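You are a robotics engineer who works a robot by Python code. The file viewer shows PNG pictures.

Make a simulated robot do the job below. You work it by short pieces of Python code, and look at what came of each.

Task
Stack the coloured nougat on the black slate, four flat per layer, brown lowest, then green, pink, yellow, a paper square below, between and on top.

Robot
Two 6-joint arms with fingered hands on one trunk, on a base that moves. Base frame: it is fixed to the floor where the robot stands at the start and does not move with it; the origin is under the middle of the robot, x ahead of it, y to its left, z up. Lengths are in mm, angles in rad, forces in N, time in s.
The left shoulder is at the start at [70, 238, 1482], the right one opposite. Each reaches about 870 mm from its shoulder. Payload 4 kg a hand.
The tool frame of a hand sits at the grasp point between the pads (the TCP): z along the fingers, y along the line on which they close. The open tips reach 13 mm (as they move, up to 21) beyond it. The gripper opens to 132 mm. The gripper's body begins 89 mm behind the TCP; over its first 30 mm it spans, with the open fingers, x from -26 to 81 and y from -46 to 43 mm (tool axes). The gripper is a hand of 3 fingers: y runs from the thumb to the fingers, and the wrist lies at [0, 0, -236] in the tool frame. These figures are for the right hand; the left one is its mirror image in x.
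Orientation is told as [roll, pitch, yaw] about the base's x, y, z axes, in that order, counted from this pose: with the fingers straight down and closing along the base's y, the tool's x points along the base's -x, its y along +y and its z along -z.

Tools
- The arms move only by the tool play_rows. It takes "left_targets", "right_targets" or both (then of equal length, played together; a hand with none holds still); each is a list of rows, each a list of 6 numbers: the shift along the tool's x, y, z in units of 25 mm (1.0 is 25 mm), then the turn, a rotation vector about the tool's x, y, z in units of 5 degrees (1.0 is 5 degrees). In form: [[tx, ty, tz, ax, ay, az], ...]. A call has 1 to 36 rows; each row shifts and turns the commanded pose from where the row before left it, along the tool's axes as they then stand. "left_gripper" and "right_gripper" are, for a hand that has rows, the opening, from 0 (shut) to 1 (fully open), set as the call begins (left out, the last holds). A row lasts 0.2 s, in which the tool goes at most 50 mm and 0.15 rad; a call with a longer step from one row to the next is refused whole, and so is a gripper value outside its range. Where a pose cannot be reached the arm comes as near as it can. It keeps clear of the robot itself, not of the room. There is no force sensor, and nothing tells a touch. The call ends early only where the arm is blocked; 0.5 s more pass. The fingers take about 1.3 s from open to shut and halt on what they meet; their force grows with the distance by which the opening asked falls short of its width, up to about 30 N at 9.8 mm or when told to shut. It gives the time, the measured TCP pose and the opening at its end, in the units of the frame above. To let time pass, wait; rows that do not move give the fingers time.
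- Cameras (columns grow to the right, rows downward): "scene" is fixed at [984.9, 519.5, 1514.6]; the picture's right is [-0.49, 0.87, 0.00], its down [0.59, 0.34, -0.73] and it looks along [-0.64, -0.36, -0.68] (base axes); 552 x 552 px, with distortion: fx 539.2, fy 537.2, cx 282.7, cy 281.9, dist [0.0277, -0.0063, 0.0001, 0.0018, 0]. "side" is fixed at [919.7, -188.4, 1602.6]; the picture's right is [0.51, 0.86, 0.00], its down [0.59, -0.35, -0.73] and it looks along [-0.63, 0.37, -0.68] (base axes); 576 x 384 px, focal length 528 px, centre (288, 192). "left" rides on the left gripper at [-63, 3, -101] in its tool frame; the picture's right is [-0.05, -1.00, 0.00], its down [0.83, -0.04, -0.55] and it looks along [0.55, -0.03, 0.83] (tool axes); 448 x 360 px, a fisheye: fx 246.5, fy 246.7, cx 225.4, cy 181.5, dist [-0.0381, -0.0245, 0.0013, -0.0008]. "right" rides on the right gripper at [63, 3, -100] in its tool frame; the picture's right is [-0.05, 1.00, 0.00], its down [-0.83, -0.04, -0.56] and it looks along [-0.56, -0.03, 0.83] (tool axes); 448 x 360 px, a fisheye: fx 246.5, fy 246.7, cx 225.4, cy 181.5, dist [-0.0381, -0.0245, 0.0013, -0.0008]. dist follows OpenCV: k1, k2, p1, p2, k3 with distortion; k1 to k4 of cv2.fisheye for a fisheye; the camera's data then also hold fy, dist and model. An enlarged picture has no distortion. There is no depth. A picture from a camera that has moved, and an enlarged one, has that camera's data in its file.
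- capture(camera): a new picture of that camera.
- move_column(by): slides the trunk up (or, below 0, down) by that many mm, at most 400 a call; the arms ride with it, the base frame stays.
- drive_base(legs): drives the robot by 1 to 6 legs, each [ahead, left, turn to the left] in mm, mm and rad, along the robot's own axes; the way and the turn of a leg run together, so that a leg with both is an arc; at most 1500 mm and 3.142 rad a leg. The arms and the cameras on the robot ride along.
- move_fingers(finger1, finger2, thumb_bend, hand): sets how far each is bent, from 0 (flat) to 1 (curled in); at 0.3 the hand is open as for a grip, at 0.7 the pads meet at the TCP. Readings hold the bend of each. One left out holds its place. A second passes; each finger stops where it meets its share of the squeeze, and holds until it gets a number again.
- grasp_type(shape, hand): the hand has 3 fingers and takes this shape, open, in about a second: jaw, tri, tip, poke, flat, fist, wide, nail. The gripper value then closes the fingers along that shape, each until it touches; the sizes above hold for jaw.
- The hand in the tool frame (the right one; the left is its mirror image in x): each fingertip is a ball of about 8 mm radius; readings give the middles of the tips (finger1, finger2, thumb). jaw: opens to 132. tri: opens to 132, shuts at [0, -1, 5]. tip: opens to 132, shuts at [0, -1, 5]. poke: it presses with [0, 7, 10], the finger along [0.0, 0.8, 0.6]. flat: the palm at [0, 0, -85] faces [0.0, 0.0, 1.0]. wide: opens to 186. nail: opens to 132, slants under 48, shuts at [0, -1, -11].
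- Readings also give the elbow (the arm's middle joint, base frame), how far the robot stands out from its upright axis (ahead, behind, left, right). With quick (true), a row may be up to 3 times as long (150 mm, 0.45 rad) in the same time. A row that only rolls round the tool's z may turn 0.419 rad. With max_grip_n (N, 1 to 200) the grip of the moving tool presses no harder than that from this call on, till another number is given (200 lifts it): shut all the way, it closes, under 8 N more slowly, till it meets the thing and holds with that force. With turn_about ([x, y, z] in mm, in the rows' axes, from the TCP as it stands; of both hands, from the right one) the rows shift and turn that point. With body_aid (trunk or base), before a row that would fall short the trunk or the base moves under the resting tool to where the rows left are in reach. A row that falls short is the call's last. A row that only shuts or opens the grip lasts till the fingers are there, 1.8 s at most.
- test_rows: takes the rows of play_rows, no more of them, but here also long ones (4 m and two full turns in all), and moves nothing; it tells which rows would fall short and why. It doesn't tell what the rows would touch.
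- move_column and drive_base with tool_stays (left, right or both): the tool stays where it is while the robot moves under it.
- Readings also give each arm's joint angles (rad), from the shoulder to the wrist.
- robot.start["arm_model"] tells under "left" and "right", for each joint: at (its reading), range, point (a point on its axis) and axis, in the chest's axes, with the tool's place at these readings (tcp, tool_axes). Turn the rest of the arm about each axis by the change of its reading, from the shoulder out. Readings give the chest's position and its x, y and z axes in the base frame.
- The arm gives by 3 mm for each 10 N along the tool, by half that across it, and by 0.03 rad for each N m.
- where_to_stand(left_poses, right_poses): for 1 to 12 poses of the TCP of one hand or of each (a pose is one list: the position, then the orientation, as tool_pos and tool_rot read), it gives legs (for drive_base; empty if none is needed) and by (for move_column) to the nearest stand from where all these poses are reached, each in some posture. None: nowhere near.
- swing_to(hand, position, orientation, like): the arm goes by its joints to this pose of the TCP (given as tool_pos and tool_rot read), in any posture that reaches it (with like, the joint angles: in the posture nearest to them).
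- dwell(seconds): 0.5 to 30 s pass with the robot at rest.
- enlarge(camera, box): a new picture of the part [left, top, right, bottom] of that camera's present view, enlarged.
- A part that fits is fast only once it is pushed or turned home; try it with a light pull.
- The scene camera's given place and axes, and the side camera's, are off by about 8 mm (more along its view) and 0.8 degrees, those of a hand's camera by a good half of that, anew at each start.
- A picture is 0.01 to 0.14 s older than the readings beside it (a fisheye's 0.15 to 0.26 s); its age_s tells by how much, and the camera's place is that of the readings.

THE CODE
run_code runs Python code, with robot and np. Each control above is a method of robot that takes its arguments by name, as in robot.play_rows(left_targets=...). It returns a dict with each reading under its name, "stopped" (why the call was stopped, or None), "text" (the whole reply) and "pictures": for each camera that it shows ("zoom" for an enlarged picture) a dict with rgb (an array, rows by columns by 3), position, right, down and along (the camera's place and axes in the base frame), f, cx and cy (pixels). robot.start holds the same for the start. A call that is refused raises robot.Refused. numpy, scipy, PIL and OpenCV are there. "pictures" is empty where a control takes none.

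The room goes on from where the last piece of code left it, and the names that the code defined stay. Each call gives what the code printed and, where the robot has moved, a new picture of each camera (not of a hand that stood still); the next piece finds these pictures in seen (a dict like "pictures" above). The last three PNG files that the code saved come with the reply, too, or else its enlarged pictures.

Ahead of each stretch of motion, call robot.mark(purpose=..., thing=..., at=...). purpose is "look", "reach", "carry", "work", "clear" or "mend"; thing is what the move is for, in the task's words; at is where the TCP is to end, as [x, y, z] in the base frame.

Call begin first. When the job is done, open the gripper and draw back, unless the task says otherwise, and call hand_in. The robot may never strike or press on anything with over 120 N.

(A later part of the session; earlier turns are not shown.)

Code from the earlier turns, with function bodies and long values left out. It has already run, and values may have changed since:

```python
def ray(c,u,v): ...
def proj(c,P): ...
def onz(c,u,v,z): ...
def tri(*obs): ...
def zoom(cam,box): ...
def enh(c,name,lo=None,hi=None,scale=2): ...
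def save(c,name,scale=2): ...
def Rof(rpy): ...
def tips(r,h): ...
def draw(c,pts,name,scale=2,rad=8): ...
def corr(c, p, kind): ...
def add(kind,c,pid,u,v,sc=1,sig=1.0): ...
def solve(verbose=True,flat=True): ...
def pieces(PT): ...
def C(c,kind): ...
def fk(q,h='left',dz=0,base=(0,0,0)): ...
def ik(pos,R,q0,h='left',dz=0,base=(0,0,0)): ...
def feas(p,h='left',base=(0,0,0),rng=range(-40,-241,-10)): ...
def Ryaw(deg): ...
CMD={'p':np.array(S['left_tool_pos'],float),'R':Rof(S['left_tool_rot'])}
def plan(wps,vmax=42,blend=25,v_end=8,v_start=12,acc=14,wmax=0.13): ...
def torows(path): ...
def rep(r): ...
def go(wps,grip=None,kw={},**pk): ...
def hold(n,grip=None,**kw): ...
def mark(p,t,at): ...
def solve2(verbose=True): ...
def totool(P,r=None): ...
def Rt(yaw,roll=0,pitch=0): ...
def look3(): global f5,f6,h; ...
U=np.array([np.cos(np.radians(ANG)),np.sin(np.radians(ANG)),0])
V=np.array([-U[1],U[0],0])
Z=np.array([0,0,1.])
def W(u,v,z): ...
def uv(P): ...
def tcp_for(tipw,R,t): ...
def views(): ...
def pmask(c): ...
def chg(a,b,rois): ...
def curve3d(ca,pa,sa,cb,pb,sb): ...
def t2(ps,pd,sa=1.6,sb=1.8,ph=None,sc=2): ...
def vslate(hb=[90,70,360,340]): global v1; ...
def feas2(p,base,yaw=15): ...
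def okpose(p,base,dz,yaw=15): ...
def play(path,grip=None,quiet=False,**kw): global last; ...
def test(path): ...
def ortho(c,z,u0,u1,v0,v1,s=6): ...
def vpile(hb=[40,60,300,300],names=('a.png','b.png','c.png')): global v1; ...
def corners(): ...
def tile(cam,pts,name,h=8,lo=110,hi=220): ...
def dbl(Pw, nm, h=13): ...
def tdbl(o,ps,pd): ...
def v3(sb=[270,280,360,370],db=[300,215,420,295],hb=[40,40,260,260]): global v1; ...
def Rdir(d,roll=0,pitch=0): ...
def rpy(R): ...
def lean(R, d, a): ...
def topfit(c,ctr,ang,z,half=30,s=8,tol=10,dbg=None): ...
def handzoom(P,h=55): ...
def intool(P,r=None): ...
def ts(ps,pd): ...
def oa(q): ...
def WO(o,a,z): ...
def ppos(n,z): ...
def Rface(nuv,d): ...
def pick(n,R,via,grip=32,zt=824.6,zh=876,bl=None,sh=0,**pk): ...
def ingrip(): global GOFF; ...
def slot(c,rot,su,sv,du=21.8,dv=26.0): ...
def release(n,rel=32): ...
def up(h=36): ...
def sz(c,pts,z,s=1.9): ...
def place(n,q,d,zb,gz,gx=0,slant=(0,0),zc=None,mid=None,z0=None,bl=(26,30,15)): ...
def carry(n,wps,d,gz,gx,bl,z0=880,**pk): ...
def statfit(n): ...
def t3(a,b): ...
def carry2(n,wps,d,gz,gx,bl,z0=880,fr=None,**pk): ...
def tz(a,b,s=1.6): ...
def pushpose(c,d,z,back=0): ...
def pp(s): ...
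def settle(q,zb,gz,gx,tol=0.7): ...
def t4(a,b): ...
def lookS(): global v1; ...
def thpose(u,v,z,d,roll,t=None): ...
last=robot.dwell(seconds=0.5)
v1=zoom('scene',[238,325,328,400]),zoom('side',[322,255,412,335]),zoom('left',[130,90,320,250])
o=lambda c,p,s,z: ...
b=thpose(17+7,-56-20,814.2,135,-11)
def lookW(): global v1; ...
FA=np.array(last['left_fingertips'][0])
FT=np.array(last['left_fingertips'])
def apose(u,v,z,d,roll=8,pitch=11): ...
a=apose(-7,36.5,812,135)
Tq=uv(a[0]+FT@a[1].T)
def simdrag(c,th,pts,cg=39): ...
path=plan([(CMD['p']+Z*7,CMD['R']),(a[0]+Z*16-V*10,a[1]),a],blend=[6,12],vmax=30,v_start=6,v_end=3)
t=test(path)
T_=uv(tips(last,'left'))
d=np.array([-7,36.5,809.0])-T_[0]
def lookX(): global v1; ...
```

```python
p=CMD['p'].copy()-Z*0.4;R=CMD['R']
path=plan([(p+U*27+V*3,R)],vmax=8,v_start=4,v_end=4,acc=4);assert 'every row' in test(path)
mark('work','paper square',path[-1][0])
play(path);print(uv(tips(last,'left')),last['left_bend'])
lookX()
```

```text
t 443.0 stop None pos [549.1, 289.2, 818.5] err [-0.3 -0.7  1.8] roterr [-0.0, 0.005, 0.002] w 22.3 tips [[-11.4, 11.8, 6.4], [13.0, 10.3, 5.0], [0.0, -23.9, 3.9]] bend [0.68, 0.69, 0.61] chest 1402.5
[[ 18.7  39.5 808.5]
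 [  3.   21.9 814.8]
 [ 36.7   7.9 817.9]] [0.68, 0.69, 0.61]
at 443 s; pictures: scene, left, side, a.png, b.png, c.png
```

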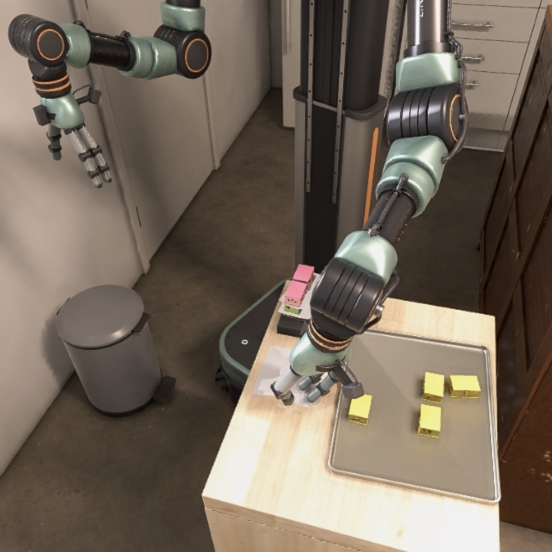

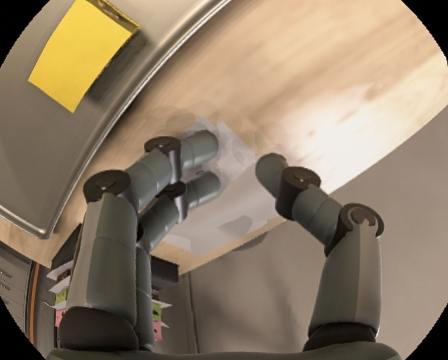

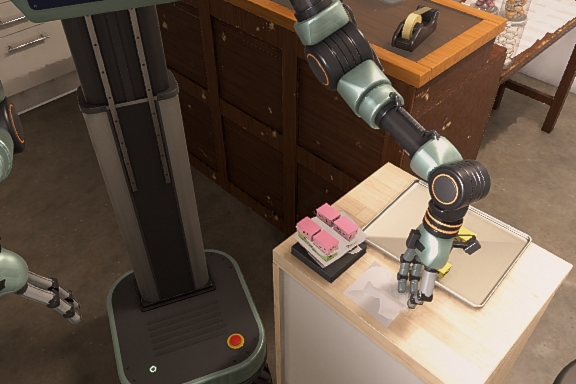

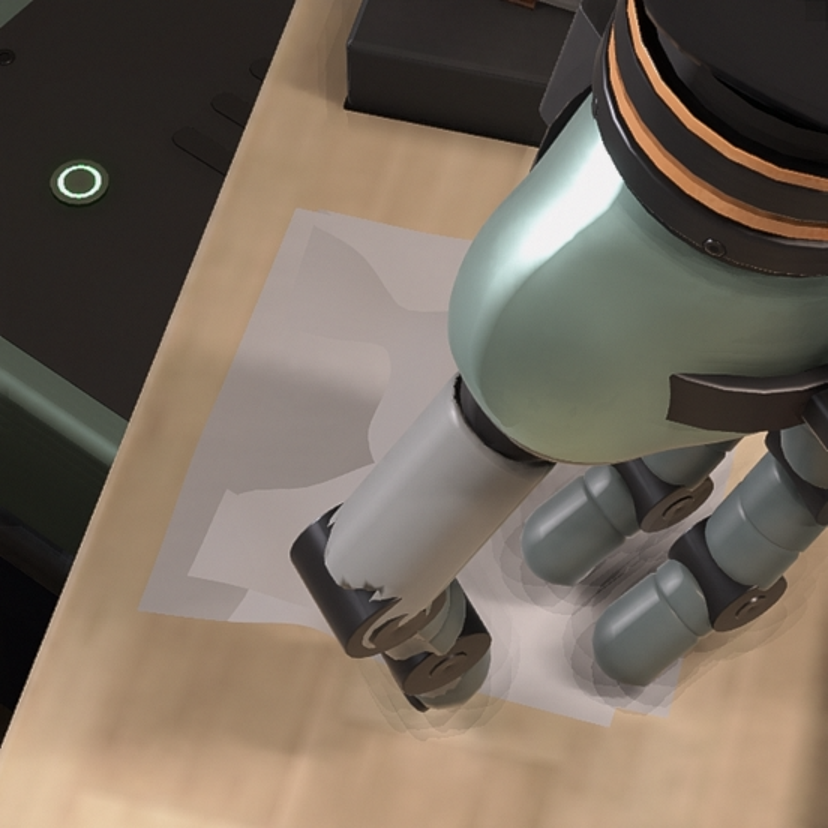

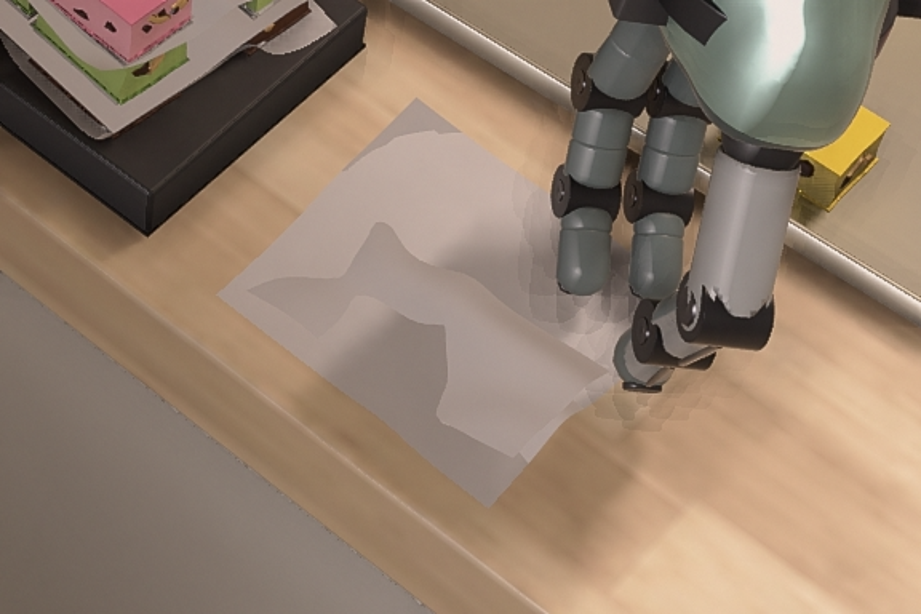

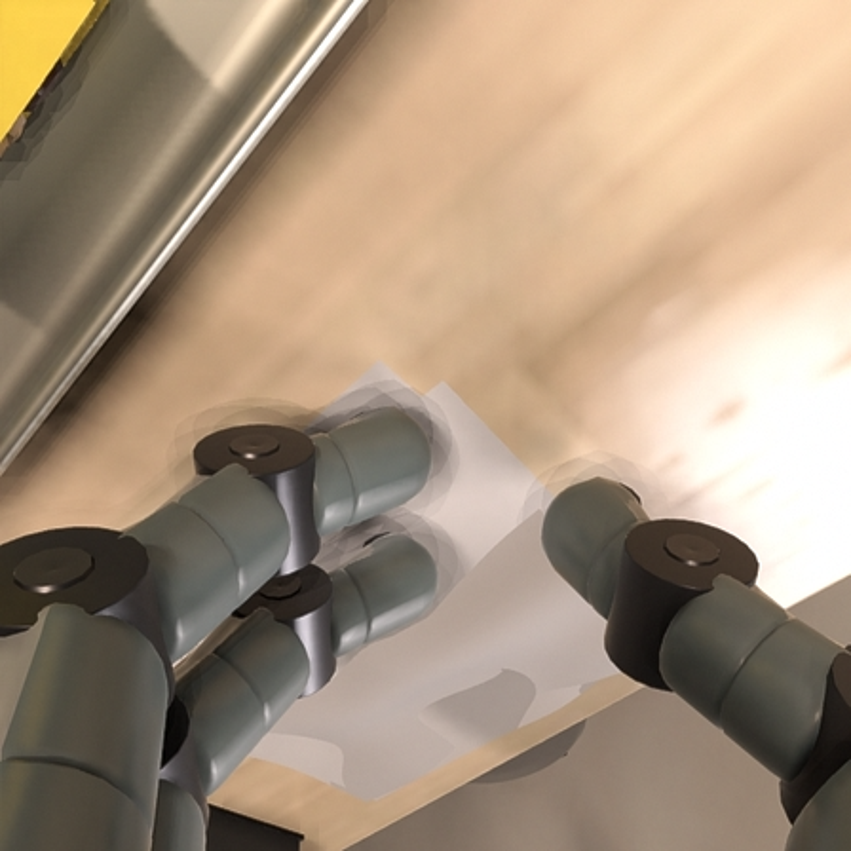

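```python
cs,cd,ch=C(v1[0],'scene'),C(v1[1],'side'),C(v1[2],'left')
print('S fr');Sfr=t3((187,575),(517,458));print('B fr');Bfr=t3((138,611),(489,508));print('B nr');t3((296,209),(218,294))
print('S nl',o(cd,(417,97),1.6,806),'S fl',o(cs,(668,714),1.5,802.3),'B fl',o(cs,(609,726),1.5,801.7))
t3((226,490),(436,415))
for pts in ([(17,41),(24,15),(22,-5)],[(17,41),(30,15),(32,-5)],[(17,41),(20,0)]):
    print(pts);simdrag((-28,-2),-1,pts)
```

```text
S fr
[ 28.3 -43.9 815.5] [np.float64(0.2), np.float64(0.2)]
B fr
[ 28.5 -54.  801.3] [np.float64(0.0), np.float64(0.0)]
B nr
[-72.6 -52.7 802.5] [np.float64(0.2), np.float64(0.2)]
S nl [-75.5, 46.2, 806.0] S fl [26.0, 47.3, 802.3] B fl [30.9, 37.4, 801.7]
[  1.7 -44.4 807.9] [np.float64(0.5), np.float64(0.5)]
[(17, 41), (24, 15), (22, -5)]
[24. 15.] c [-31. -13.] th -18 fr [  3. -73.] nr [-94. -42.] nl [-66.  46.]
[22. -5.] c [-38. -21.] th -29 fr [-17. -87.] nr [-105.  -37.] nl [-59.  44.]
[(17, 41), (30, 15), (32, -5)]
[30. 15.] c [-27. -11.] th -20 fr [  5. -72.] nr [-90. -38.] nl [-58.  50.]
[32. -5.] c [-29. -18.] th -33 fr [-12. -84.] nr [-97. -29.] nl [-46.  49.]
[(17, 41), (20, 0)]
[20.  0.] c [-39. -21.] th -25 fr [-12. -85.] nr [-104.  -42.] nl [-65.  42.]
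at 443 s; pictures: none, as the robot has not moved
```

```python
def simdrag2(c,pts,track,cg=39):
    c=np.array(c,float);c0=c.copy();th=0;P=np.array(pts,float)
    for i in range(len(P)-1):
        for s in range(50):
            p=P[i]+(P[i+1]-P[i])*s/50;dp=(P[i+1]-P[i])/50;r=p-c
            w=(r[0]*dp[1]-r[1]*dp[0])/(cg**2+r@r);c+=dp-w*np.array([-r[1],r[0]]);th+=w
    M=np.array([[np.cos(th),-np.sin(th)],[np.sin(th),np.cos(th)]])
    print(P[-1],'c',c.round(),'th',round(np.degrees(th)),[(c+M@(np.array(t)-c0)).round().tolist() for t in track])
TR=[Sfr[:2],Bfr[:2],(-72.6,-52.7),(-75.5,46.2)]
for pts in ([(17,41),(26,20),(27,2)],[(17,41),(26,20),(27,-2)],[(17,41),(24,0)]): simdrag2((-22.3,-3.2),pts,TR)
p=CMD['p'].copy()+Z*0.8;R=CMD['R']
path=plan([(p+U*8-V*20,R),(p+U*9-V*39,R)],blend=[10],vmax=9,v_start=4,v_end=4,acc=4);assert 'every row' in test(path)
mark('work','paper square',path[-1][0])
play(path);print(uv(tips(last,'left')),last['left_bend'])
lookW()
```

```text
[27.  2.] c [-28. -21.] th -26 [[0.0, -79.0], [-4.0, -89.0], [-94.0, -44.0], [-54.0, 47.0]]
[27. -2.] c [-29. -23.] th -28 [[-3.0, -82.0], [-8.0, -91.0], [-96.0, -42.0], [-52.0, 46.0]]
[24.  0.] c [-30. -24.] th -25 [[-2.0, -82.0], [-6.0, -91.0], [-97.0, -47.0], [-58.0, 44.0]]
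t 444.5 stop None pos [567.0, 254.9, 819.9] err [-1.   0.4  2.4] roterr [0.0, 0.003, -0.0] w 22.5 tips [[-11.4, 11.8, 6.4], [13.0, 10.3, 5.0], [0.0, -23.9, 3.9]] bend [0.67, 0.69, 0.61] chest 1402.4
[[ 27.4   1.8 809.9]
 [ 11.6 -15.8 816.2]
 [ 45.2 -29.9 819.3]] [0.67, 0.69, 0.61]
at 445 s; pictures: scene, left, side, a.png, b.png, c.png
```

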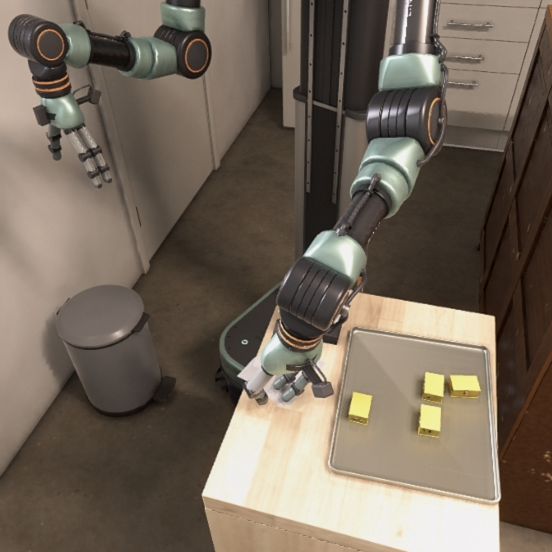

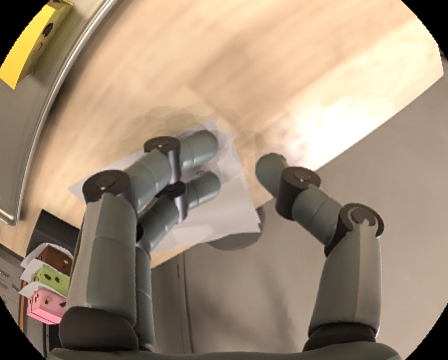

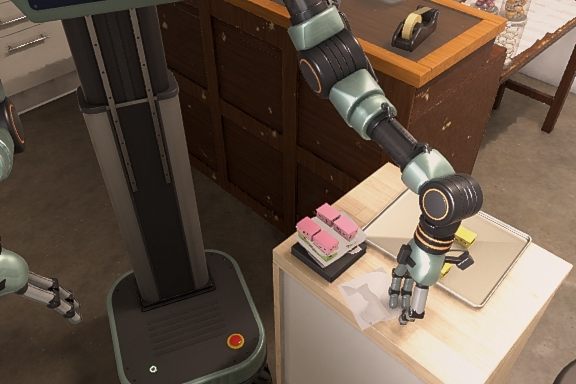

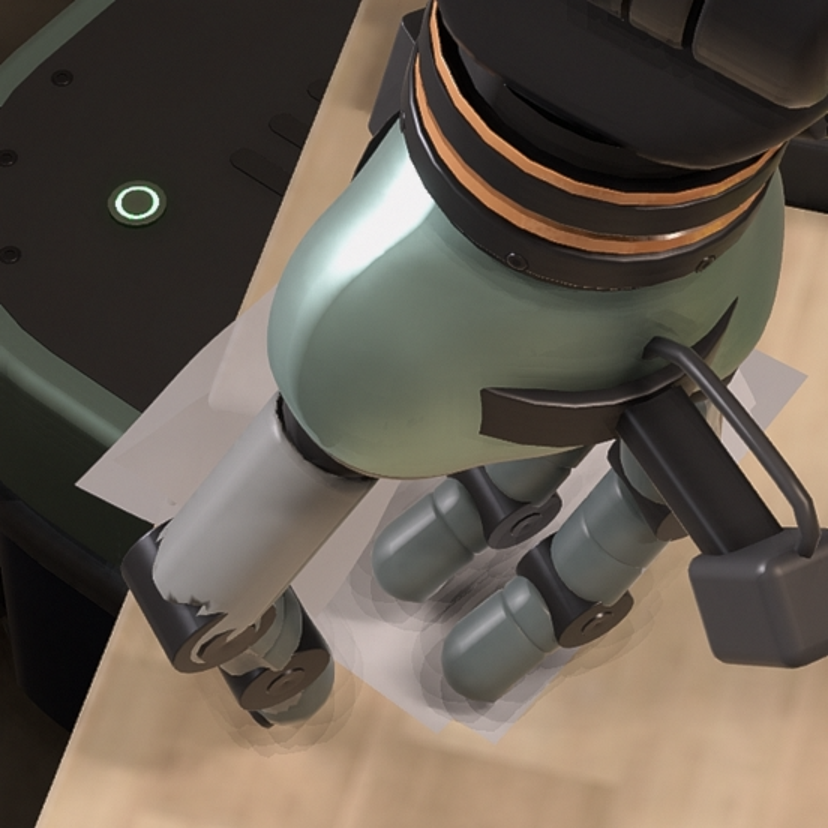

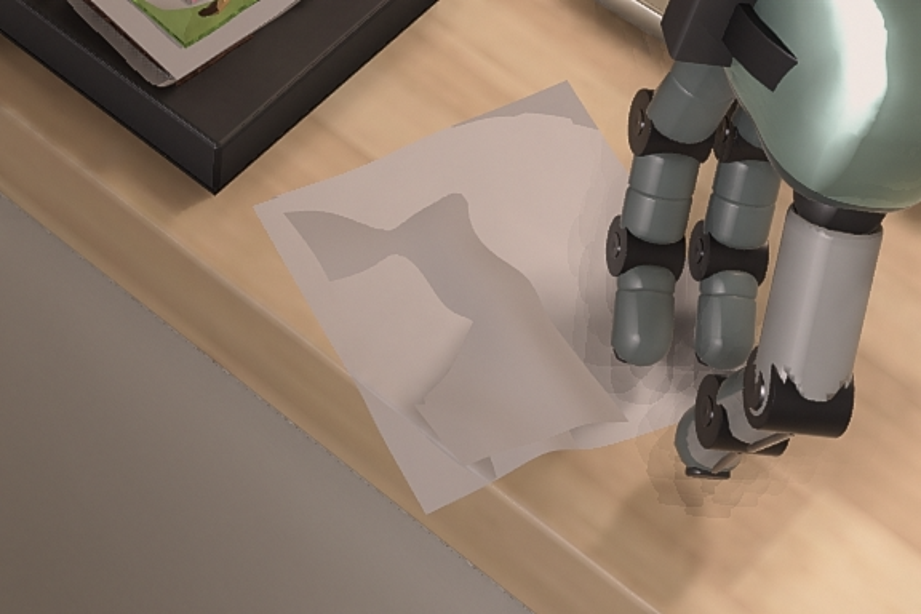

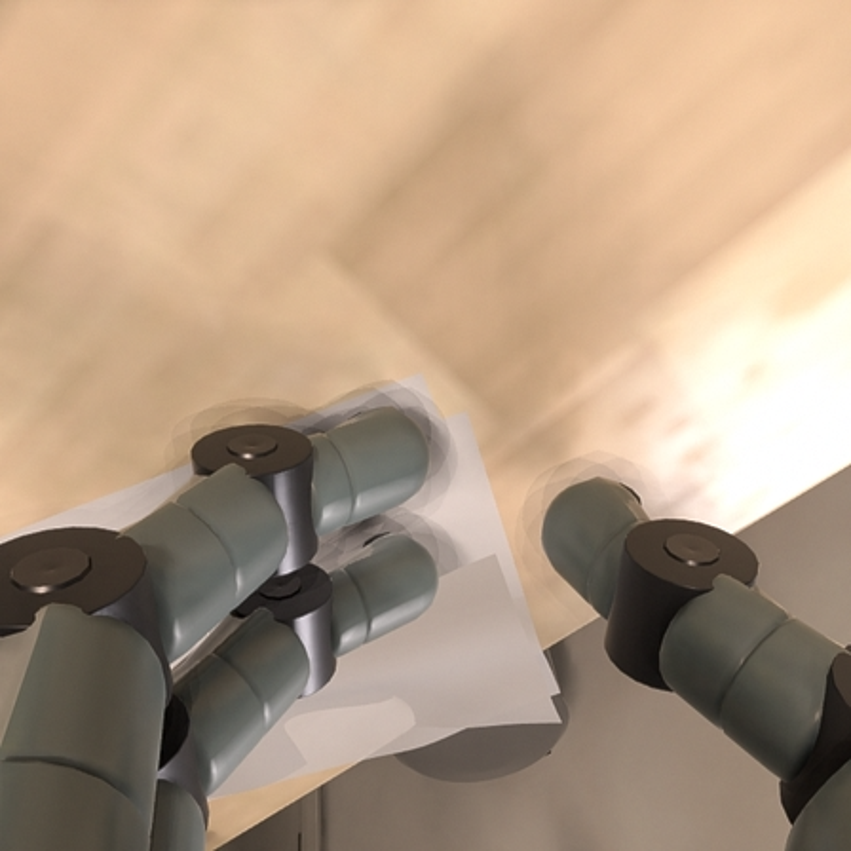

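```python
cs,cd,ch=C(v1[0],'scene'),C(v1[1],'side'),C(v1[2],'left')
print('B fr');Bfr=t2((74,485),(427,514),1.5,1.6,(561,723),1.9)
print('S fr');Sfr=t2(None,(458,467),1.5,1.6,(559,694),1.9)
print(proj(cs,W(*Sfr))*1.5)
z1=zoom('scene',[234,362,262,386]);enh(z1,'a.png',130,185,1.6);z2=zoom('side',[355,300,395,335]);enh(z2,'b.png',120,185,1.6);z3=zoom('left',[210,180,270,235]);enh(z3,'c.png',130,190,1.9)
```

```text
B fr
[  2.8 -88.7 806.1] [np.float64(3.3), np.float64(1.6), np.float64(3.1)]
S fr
[  5.1 -78.1 810.2] [np.float64(3.5), np.float64(3.5)]
[[111.  478.8]]
at 445 s; pictures: a.png, b.png, c.png
```

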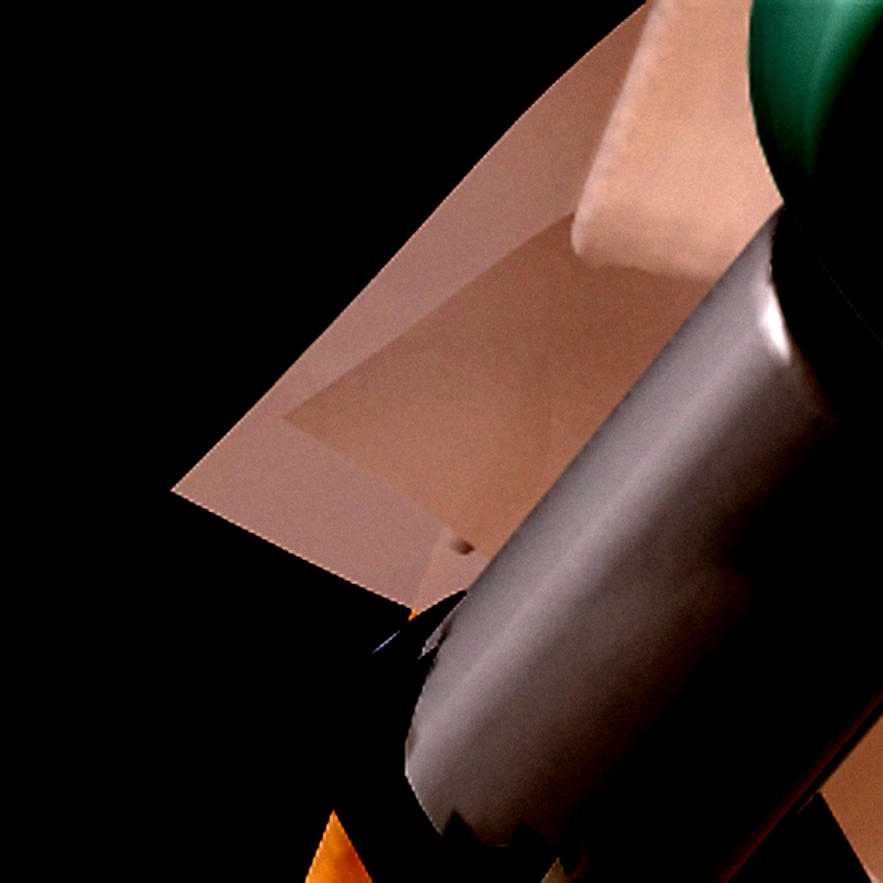

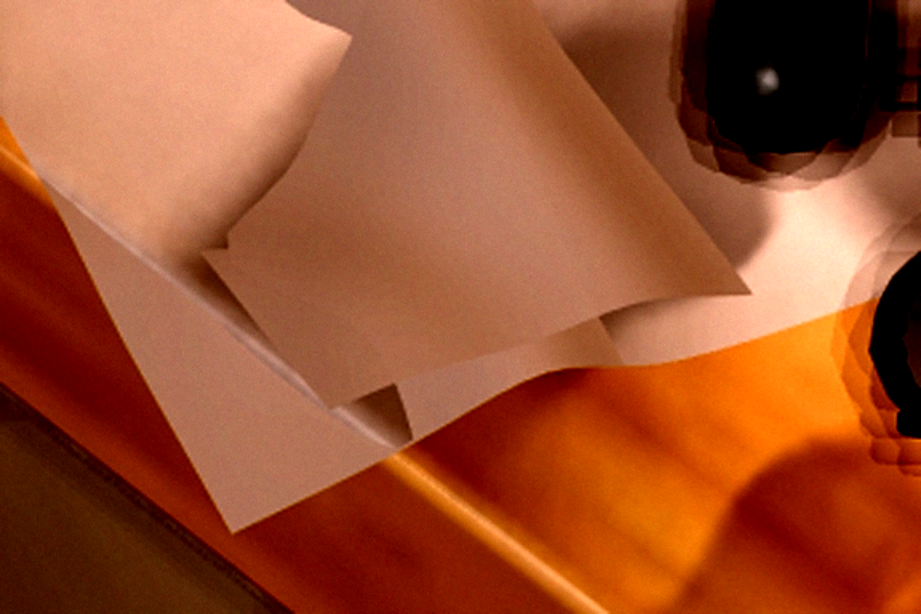

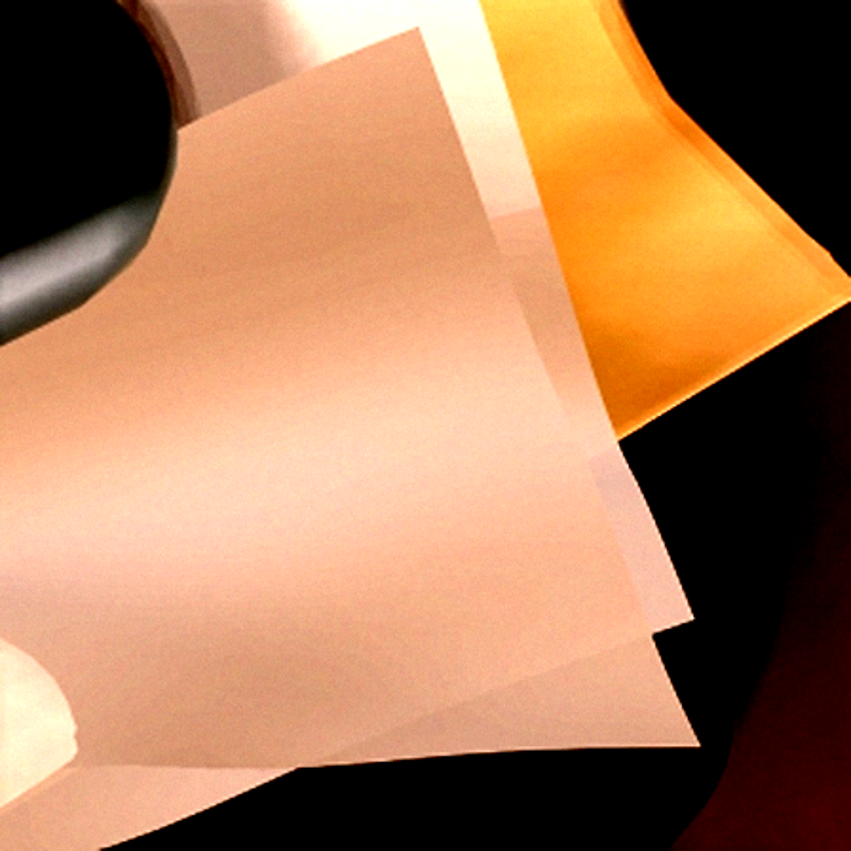

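```python
a1,a2,a3=C(z1,'scene'),C(z2,'side'),C(z3,'left')
def tz3(a,b,c=None):
    ob=[]
    if a: ob.append((a1,a[0]/1.6,a[1]/1.6))
    if b: ob.append((a2,b[0]/1.6,b[1]/1.6))
    if c: ob.append((a3,c[0]/1.9,c[1]/1.9))
    P,e=tri(*ob);print(uv(P),np.round(e,1));return uv(P)
Bfr=tz3((171,490),(233,533),(694,618));Sfr=tz3((281,417),(331,408),(700,746))
print('S far edge');curve3d(a2,[(395,384),(480,357),(560,332),(640,303),(750,293)],1.6,a3,[(700,746),(650,630),(592,480),(540,340),(490,215),(418,27)],1.9)
print('B far edge');curve3d(a2,[(390,453),(480,405),(560,368),(620,365)],1.6,a3,[(694,618),(660,530),(617,440),(575,310),(541,208),(478,0)],1.9)
print('S right',tz3(None,(203,252)) if 0 else '', o(cd,(283,213),1.6,804.7),'B nr',o(cd,(254,206),1.6,802),'S nl',t3((808,376),(568,80)))
```

```text
[  2.6 -87.9 801.6] [1.1 0.9 1.5]
[  5.4 -78.4 815.9] [1.  1.  1.5]
S far edge
(395, 384) [700. 746.] [  8.7 -74.1 819. ] 0.5
(480, 357) [674.1 685.9] [ 12.5 -66.4 820.3] 0.0
(560, 332) [625.6 566.8] [ 15.9 -57.9 819. ] 0.0
(640, 303) [584.7 460.3] [ 19.4 -49.7 818.9] 0.0
(750, 293) [469.8 162.2] [ 24.3 -36.7 811.8] 0.0
B far edge
(390, 453) [694. 618.] [ 10.1 -75.6 810.8] 0.1
(480, 405) [679.2 579.7] [ 14.  -67.2 814.3] 0.0
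(560, 368) [647.6 504.1] [ 17.4 -59.1 815.6] 0.0
(620, 365) [586.5 345.7] [ 20.  -52.  811.1] 0.0
[-55.9  44.9 806.3] [np.float64(0.0), np.float64(0.0)]
S right  [-83.4, -44.6, 804.7] B nr [-91.7, -46.7, 802.0] S nl [-55.9  44.9 806.3]
at 445 s; pictures: none, as the robot has not moved
```

```python
TB=np.array([0.2,-24.5,3.9])+[0,1.6,-2.2]
def bpose(u,v,z,d,roll,pitch=0):
    R=Rdir(d,roll,pitch);return (W(u,v,z)-R@TB,R)
for d,r in((122,-20),(122,-25),(115,-28)):
    wp=[(CMD['p']+Z*12,CMD['R']),bpose(22,-88,826,d,r),bpose(15.5,-86,809.5,d,r)]
    path=plan(wp,blend=[8,10],vmax=25,v_start=5,v_end=3,wmax=0.14)
    more=[bpose(9,-81.5,809.5,d,r),bpose(3,-72,820,d,r)]
    print(d,r,len(path),test(path+more)[:260].replace('\n',' | '))
```

```text
122 -20 8 every row is in reach | left fingertips at the last pose, as now bent (base frame): [[541.0, 223.0, 828.0], [526.0, 204.0, 828.0], [557.0, 191.0, 817.0]]
122 -25 9 left hand would fall short: row 7, 8 (row 7: the arm is stretched; short by 5.0 mm and 0.07 rad; another posture of the arm reaches the last pose; with body_aid the robot looks for a place from which the rows are in reach) | left fingertips at the last pose, as 
115 -28 9 left hand would fall short: row 7, 8 (row 7: the arm is stretched; short by 6.0 mm and 0.087 rad; another posture of the arm reaches the last pose; with body_aid the robot looks for a place from which the rows are in reach) | left fingertips at the last pose, as
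at 445 s; pictures: scene, side
```

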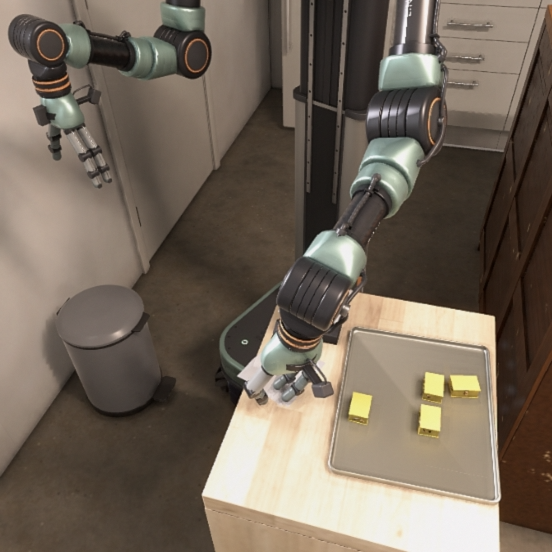

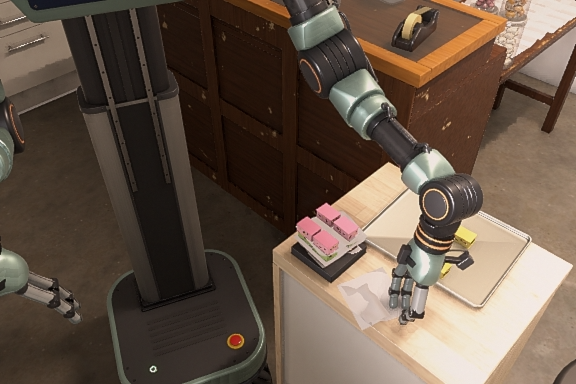

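```python
d,r=122,-19.5
mark('reach','paper square',bpose(15.5,-86,809.5,d,r)[0])
p=CMD['p'].copy();play([(p+Z*3,CMD['R']),(p+Z*10,CMD['R'])],quiet=True)
wp=[bpose(22,-88,832,d,r+4),bpose(16,-86.5,809.8,d,r)]
path=plan(wp,blend=[10],vmax=25,v_start=8,v_end=3,wmax=0.14);assert 'every row' in test(path)
play(path,32)
def ball(): 
    t=np.array(last['left_fingertips'][2])+[0,1.6,-2.2];return uv(np.array(last['left_tool_pos'])+Rof(last['left_tool_rot'])@t)
print(uv(tips(last,'left')),'ball',ball())
def lookE():
    global v1
    v1=zoom('scene',[226,350,276,400]),zoom('side',[345,285,405,345]),zoom('left',[170,110,310,230])
    save(v1[0],'a.png',1.5);save(v1[1],'b.png',1.6);save(v1[2],'c.png',1.9)
lookE()
```

```text
t 447.9 stop None pos [559.1, 194.6, 819.8] err [ 0.3 -0.3  0.8] roterr [0.001, -0.002, -0.003] w 31.0 tips [[-12.3, 23.9, 6.4], [11.2, 24.2, 4.6], [-0.5, -24.5, 4.8]] bend [0.6, 0.61, 0.61] chest 1401.7
[[  2.7 -41.5 821.8]
 [-17.1 -54.2 823.5]
 [ 17.  -87.  807.1]] ball [ 16.6 -86.3 809.7]
at 448 s; pictures: scene, left, side, a.png, b.png, c.png
```

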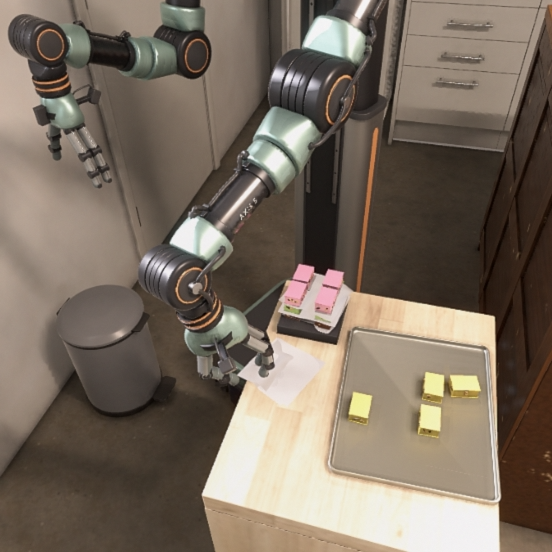

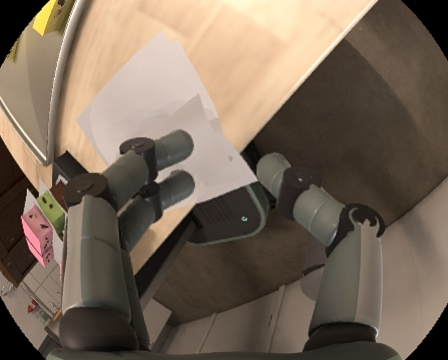

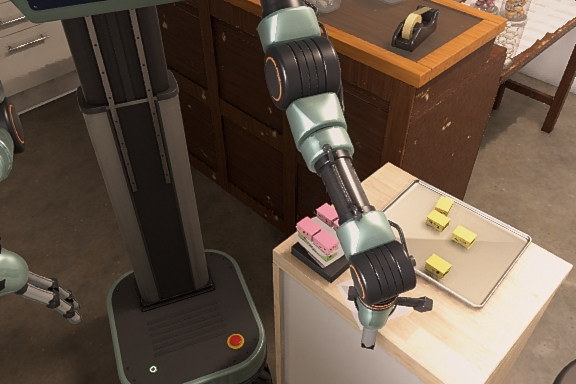

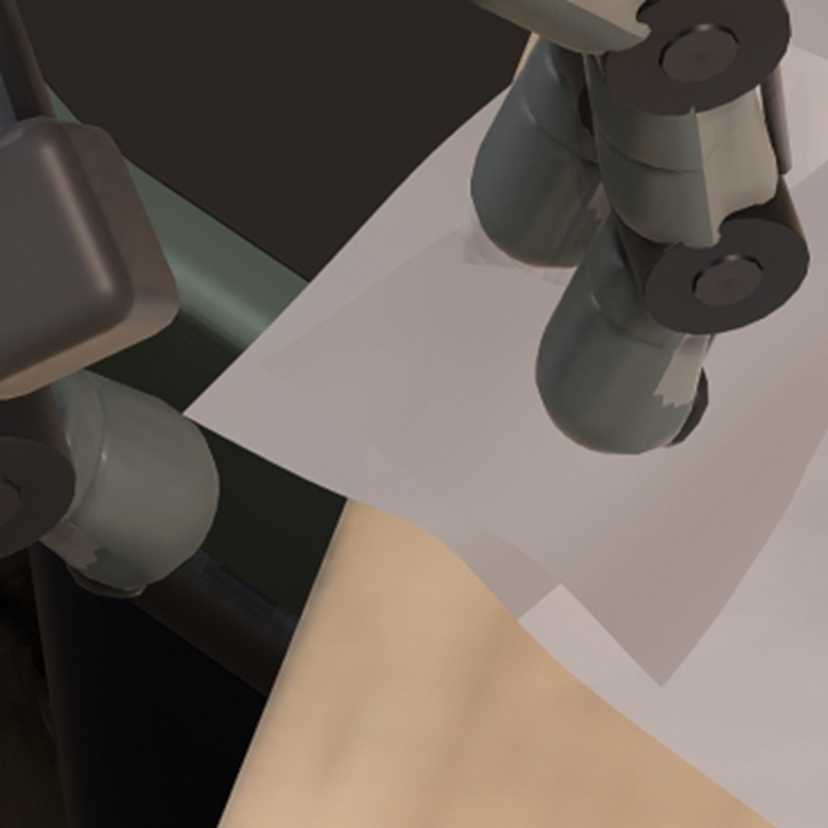

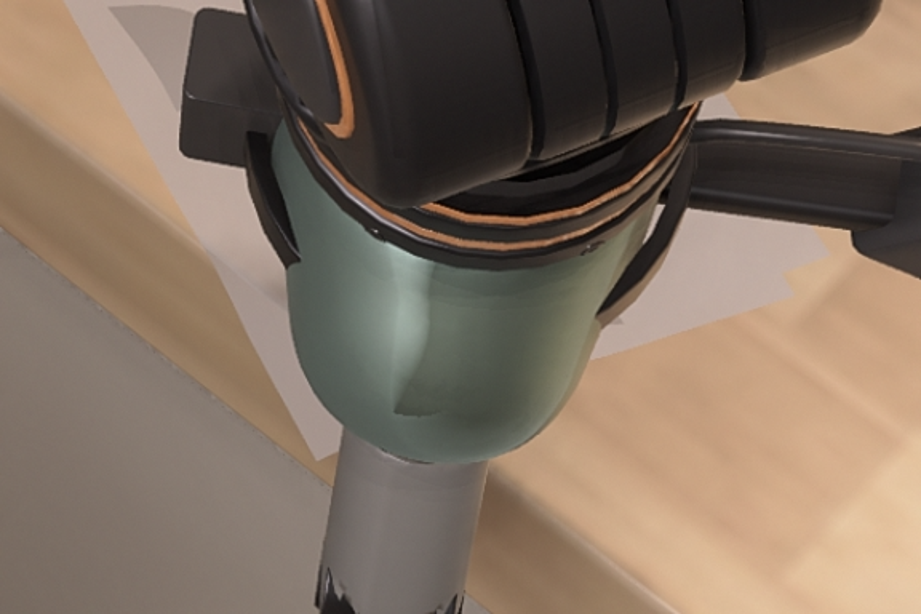

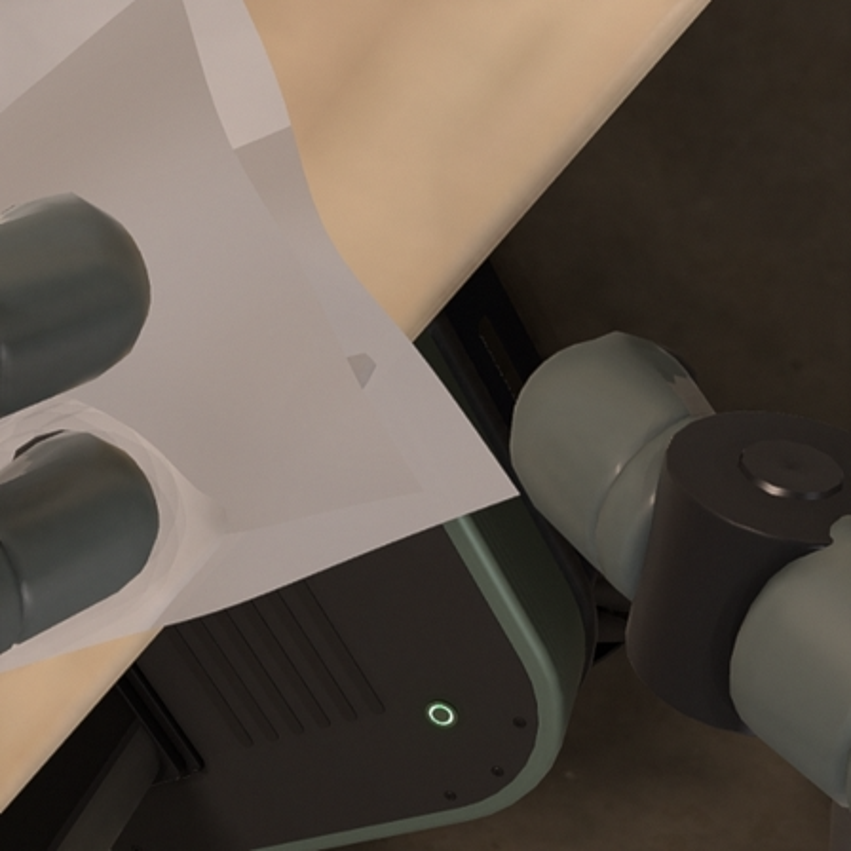

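```python
cs,cd,ch=C(v1[0],'scene'),C(v1[1],'side'),C(v1[2],'left')
print('S');t2((260,364),None,1.5,1.6,(422,490),1.9);print('B');t2((183,414),(317,461),1.5,1.6,(519,495),1.9)
print('pred S',proj(cs,W(*Sfr))*1.5,proj(ch,W(*Sfr))*1.9,'pred B',proj(cs,W(*Bfr))*1.5,proj(ch,W(*Bfr))*1.9)
b=W(*ball());print('ball px',proj(cs,b)*1.5,proj(ch,b)*1.9)
for z in (812,814,816): print(z,o(cs,(260,364),1.5,z),o(ch,(422,490),1.9,z))
```

```text
S
[ 10.3 -75.1 824.9] [np.float64(0.8), np.float64(0.8)]
B
[ -0.5 -87.6 799.1] [np.float64(1.0), np.float64(0.3), np.float64(1.2)]
pred S [[248.  383.1]] [[439.4 500.2]] pred B [[174.4 431.5]] [[536.1 503. ]]
ball px [[135.3 498.2]] [[604.1 445. ]]
812 [0.2, -79.2, 812.0] [2.4, -77.2, 812.0]
814 [1.6, -78.6, 814.0] [3.8, -76.9, 814.0]
816 [3.0, -77.9, 816.0] [5.2, -76.6, 816.0]
at 448 s; pictures: none, as the robot has not moved
```

```python
e=ball()-np.array([16,-86.5,809.8])
pts=[(12,-83.8,809.0),(8.5,-81.4,808.9),(6,-79.5,809.8),(4,-77.5,812.3),(2.3,-75,815.5),(1,-72.5,818.5)]
path=[bpose(*(np.array(q)-e*0.7),d,r) for q in pts];assert 'every row' in test(path)
mark('work','paper square',path[-1][0])
play(path);print(uv(tips(last,'left')),'ball',ball())
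lookE()
```

```text
t 450.1 stop None pos [539.7, 204.3, 828.8] err [-0.6 -0.1  1. ] roterr [0.001, -0.002, -0.003] w 31.0 tips [[-12.3, 23.9, 6.4], [11.2, 24.2, 4.6], [-0.5, -24.5, 4.8]] bend [0.6, 0.61, 0.61] chest 1401.7
[[-13.6 -27.2 830.8]
 [-33.4 -39.9 832.5]
 [  0.7 -72.7 816.1]] ball [  0.3 -72.  818.7]
at 450 s; pictures: scene, left, side, a.png, b.png, c.png
```

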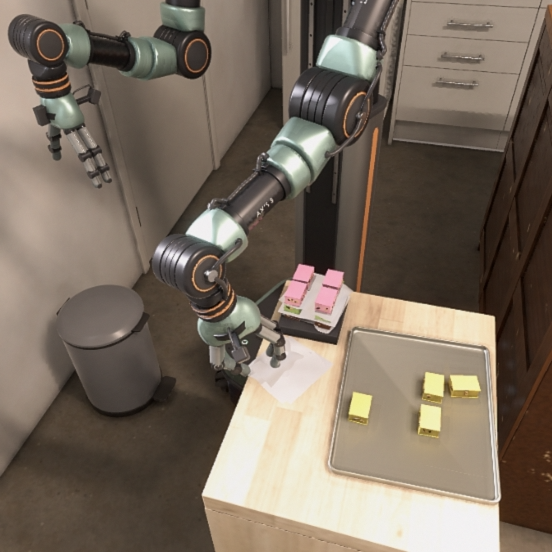

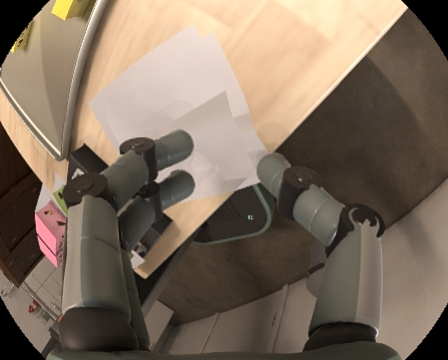

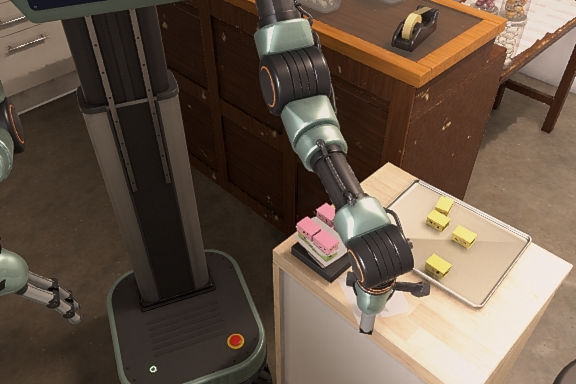

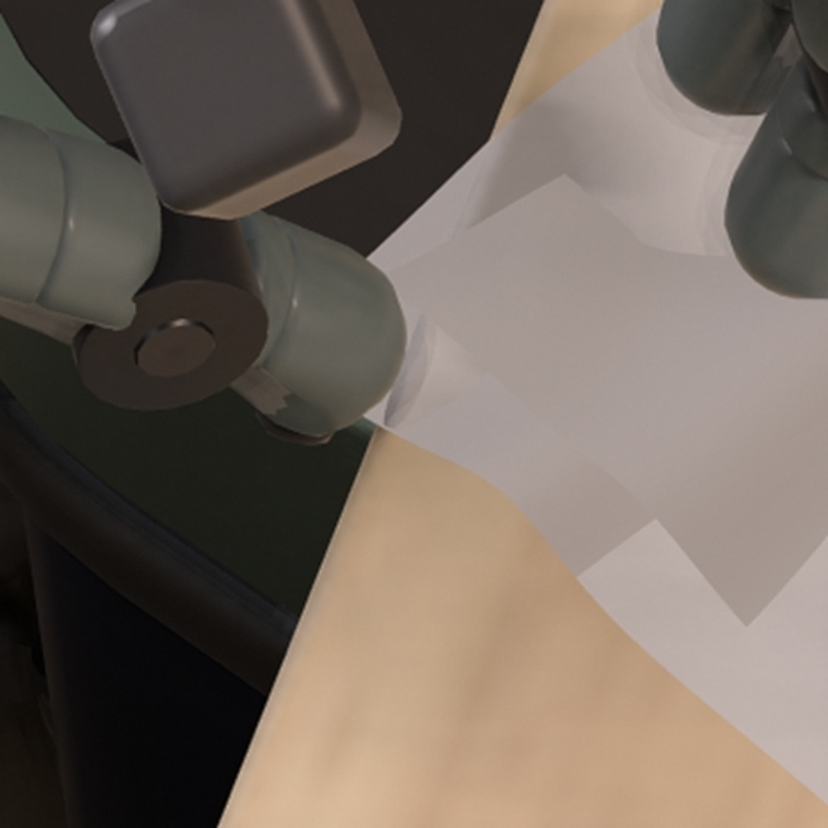

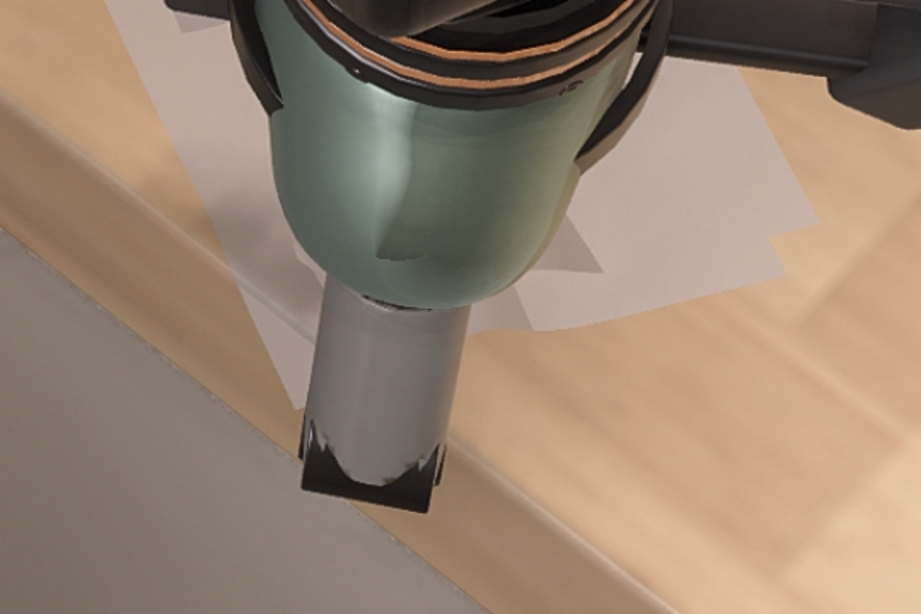

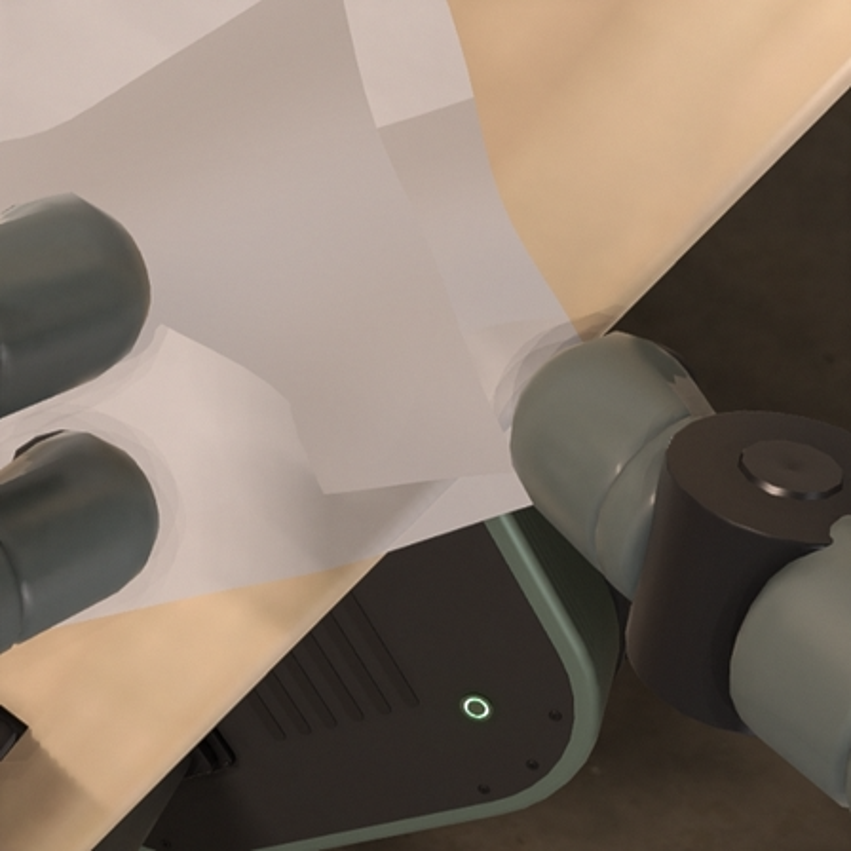

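```python
TB=np.array([0.2,-31.8,3.9])+[0,1.6,-2.2]
d,r=114,-12
wp=[bpose(1,-86,820,118,-17),bpose(2,-86,816,d,r)]
path=plan(wp,blend=[3],vmax=10,v_start=5,v_end=3,wmax=0.1);t=test(path);print(t[:100]);assert 'every row' in t
mark('mend','paper square',path[-1][0])
play(path,47);print(uv(tips(last,'left')),'ball',ball())
def lookE():
    global v1
    v1=zoom('scene',[226,340,296,405]),zoom('side',[325,265,415,345]),zoom('left',[130,70,320,230])
    save(v1[0],'a.png',1.5);save(v1[1],'b.png',1.6);save(v1[2],'c.png',1.9)
lookE()
```

```text
every row is in reach
left fingertips at the last pose, as now bent (base frame): [[536.0, 227.0, 82
t 451.4 stop None pos [541.6, 200.5, 824.6] err [-0.6  0.3  0.7] roterr [0.001, -0.002, -0.005] w 47.0 tips [[-12.6, 32.2, 6.5], [12.5, 31.6, 4.8], [-0.2, -33.1, 3.8]] bend [0.55, 0.56, 0.56] chest 1401.7
[[-11.8 -23.7 824.9]
 [-34.4 -34.6 826.4]
 [  2.7 -87.7 814. ]] ball [  2.3 -86.7 816.5]
at 451 s; pictures: scene, left, side, a.png, b.png, c.png
```

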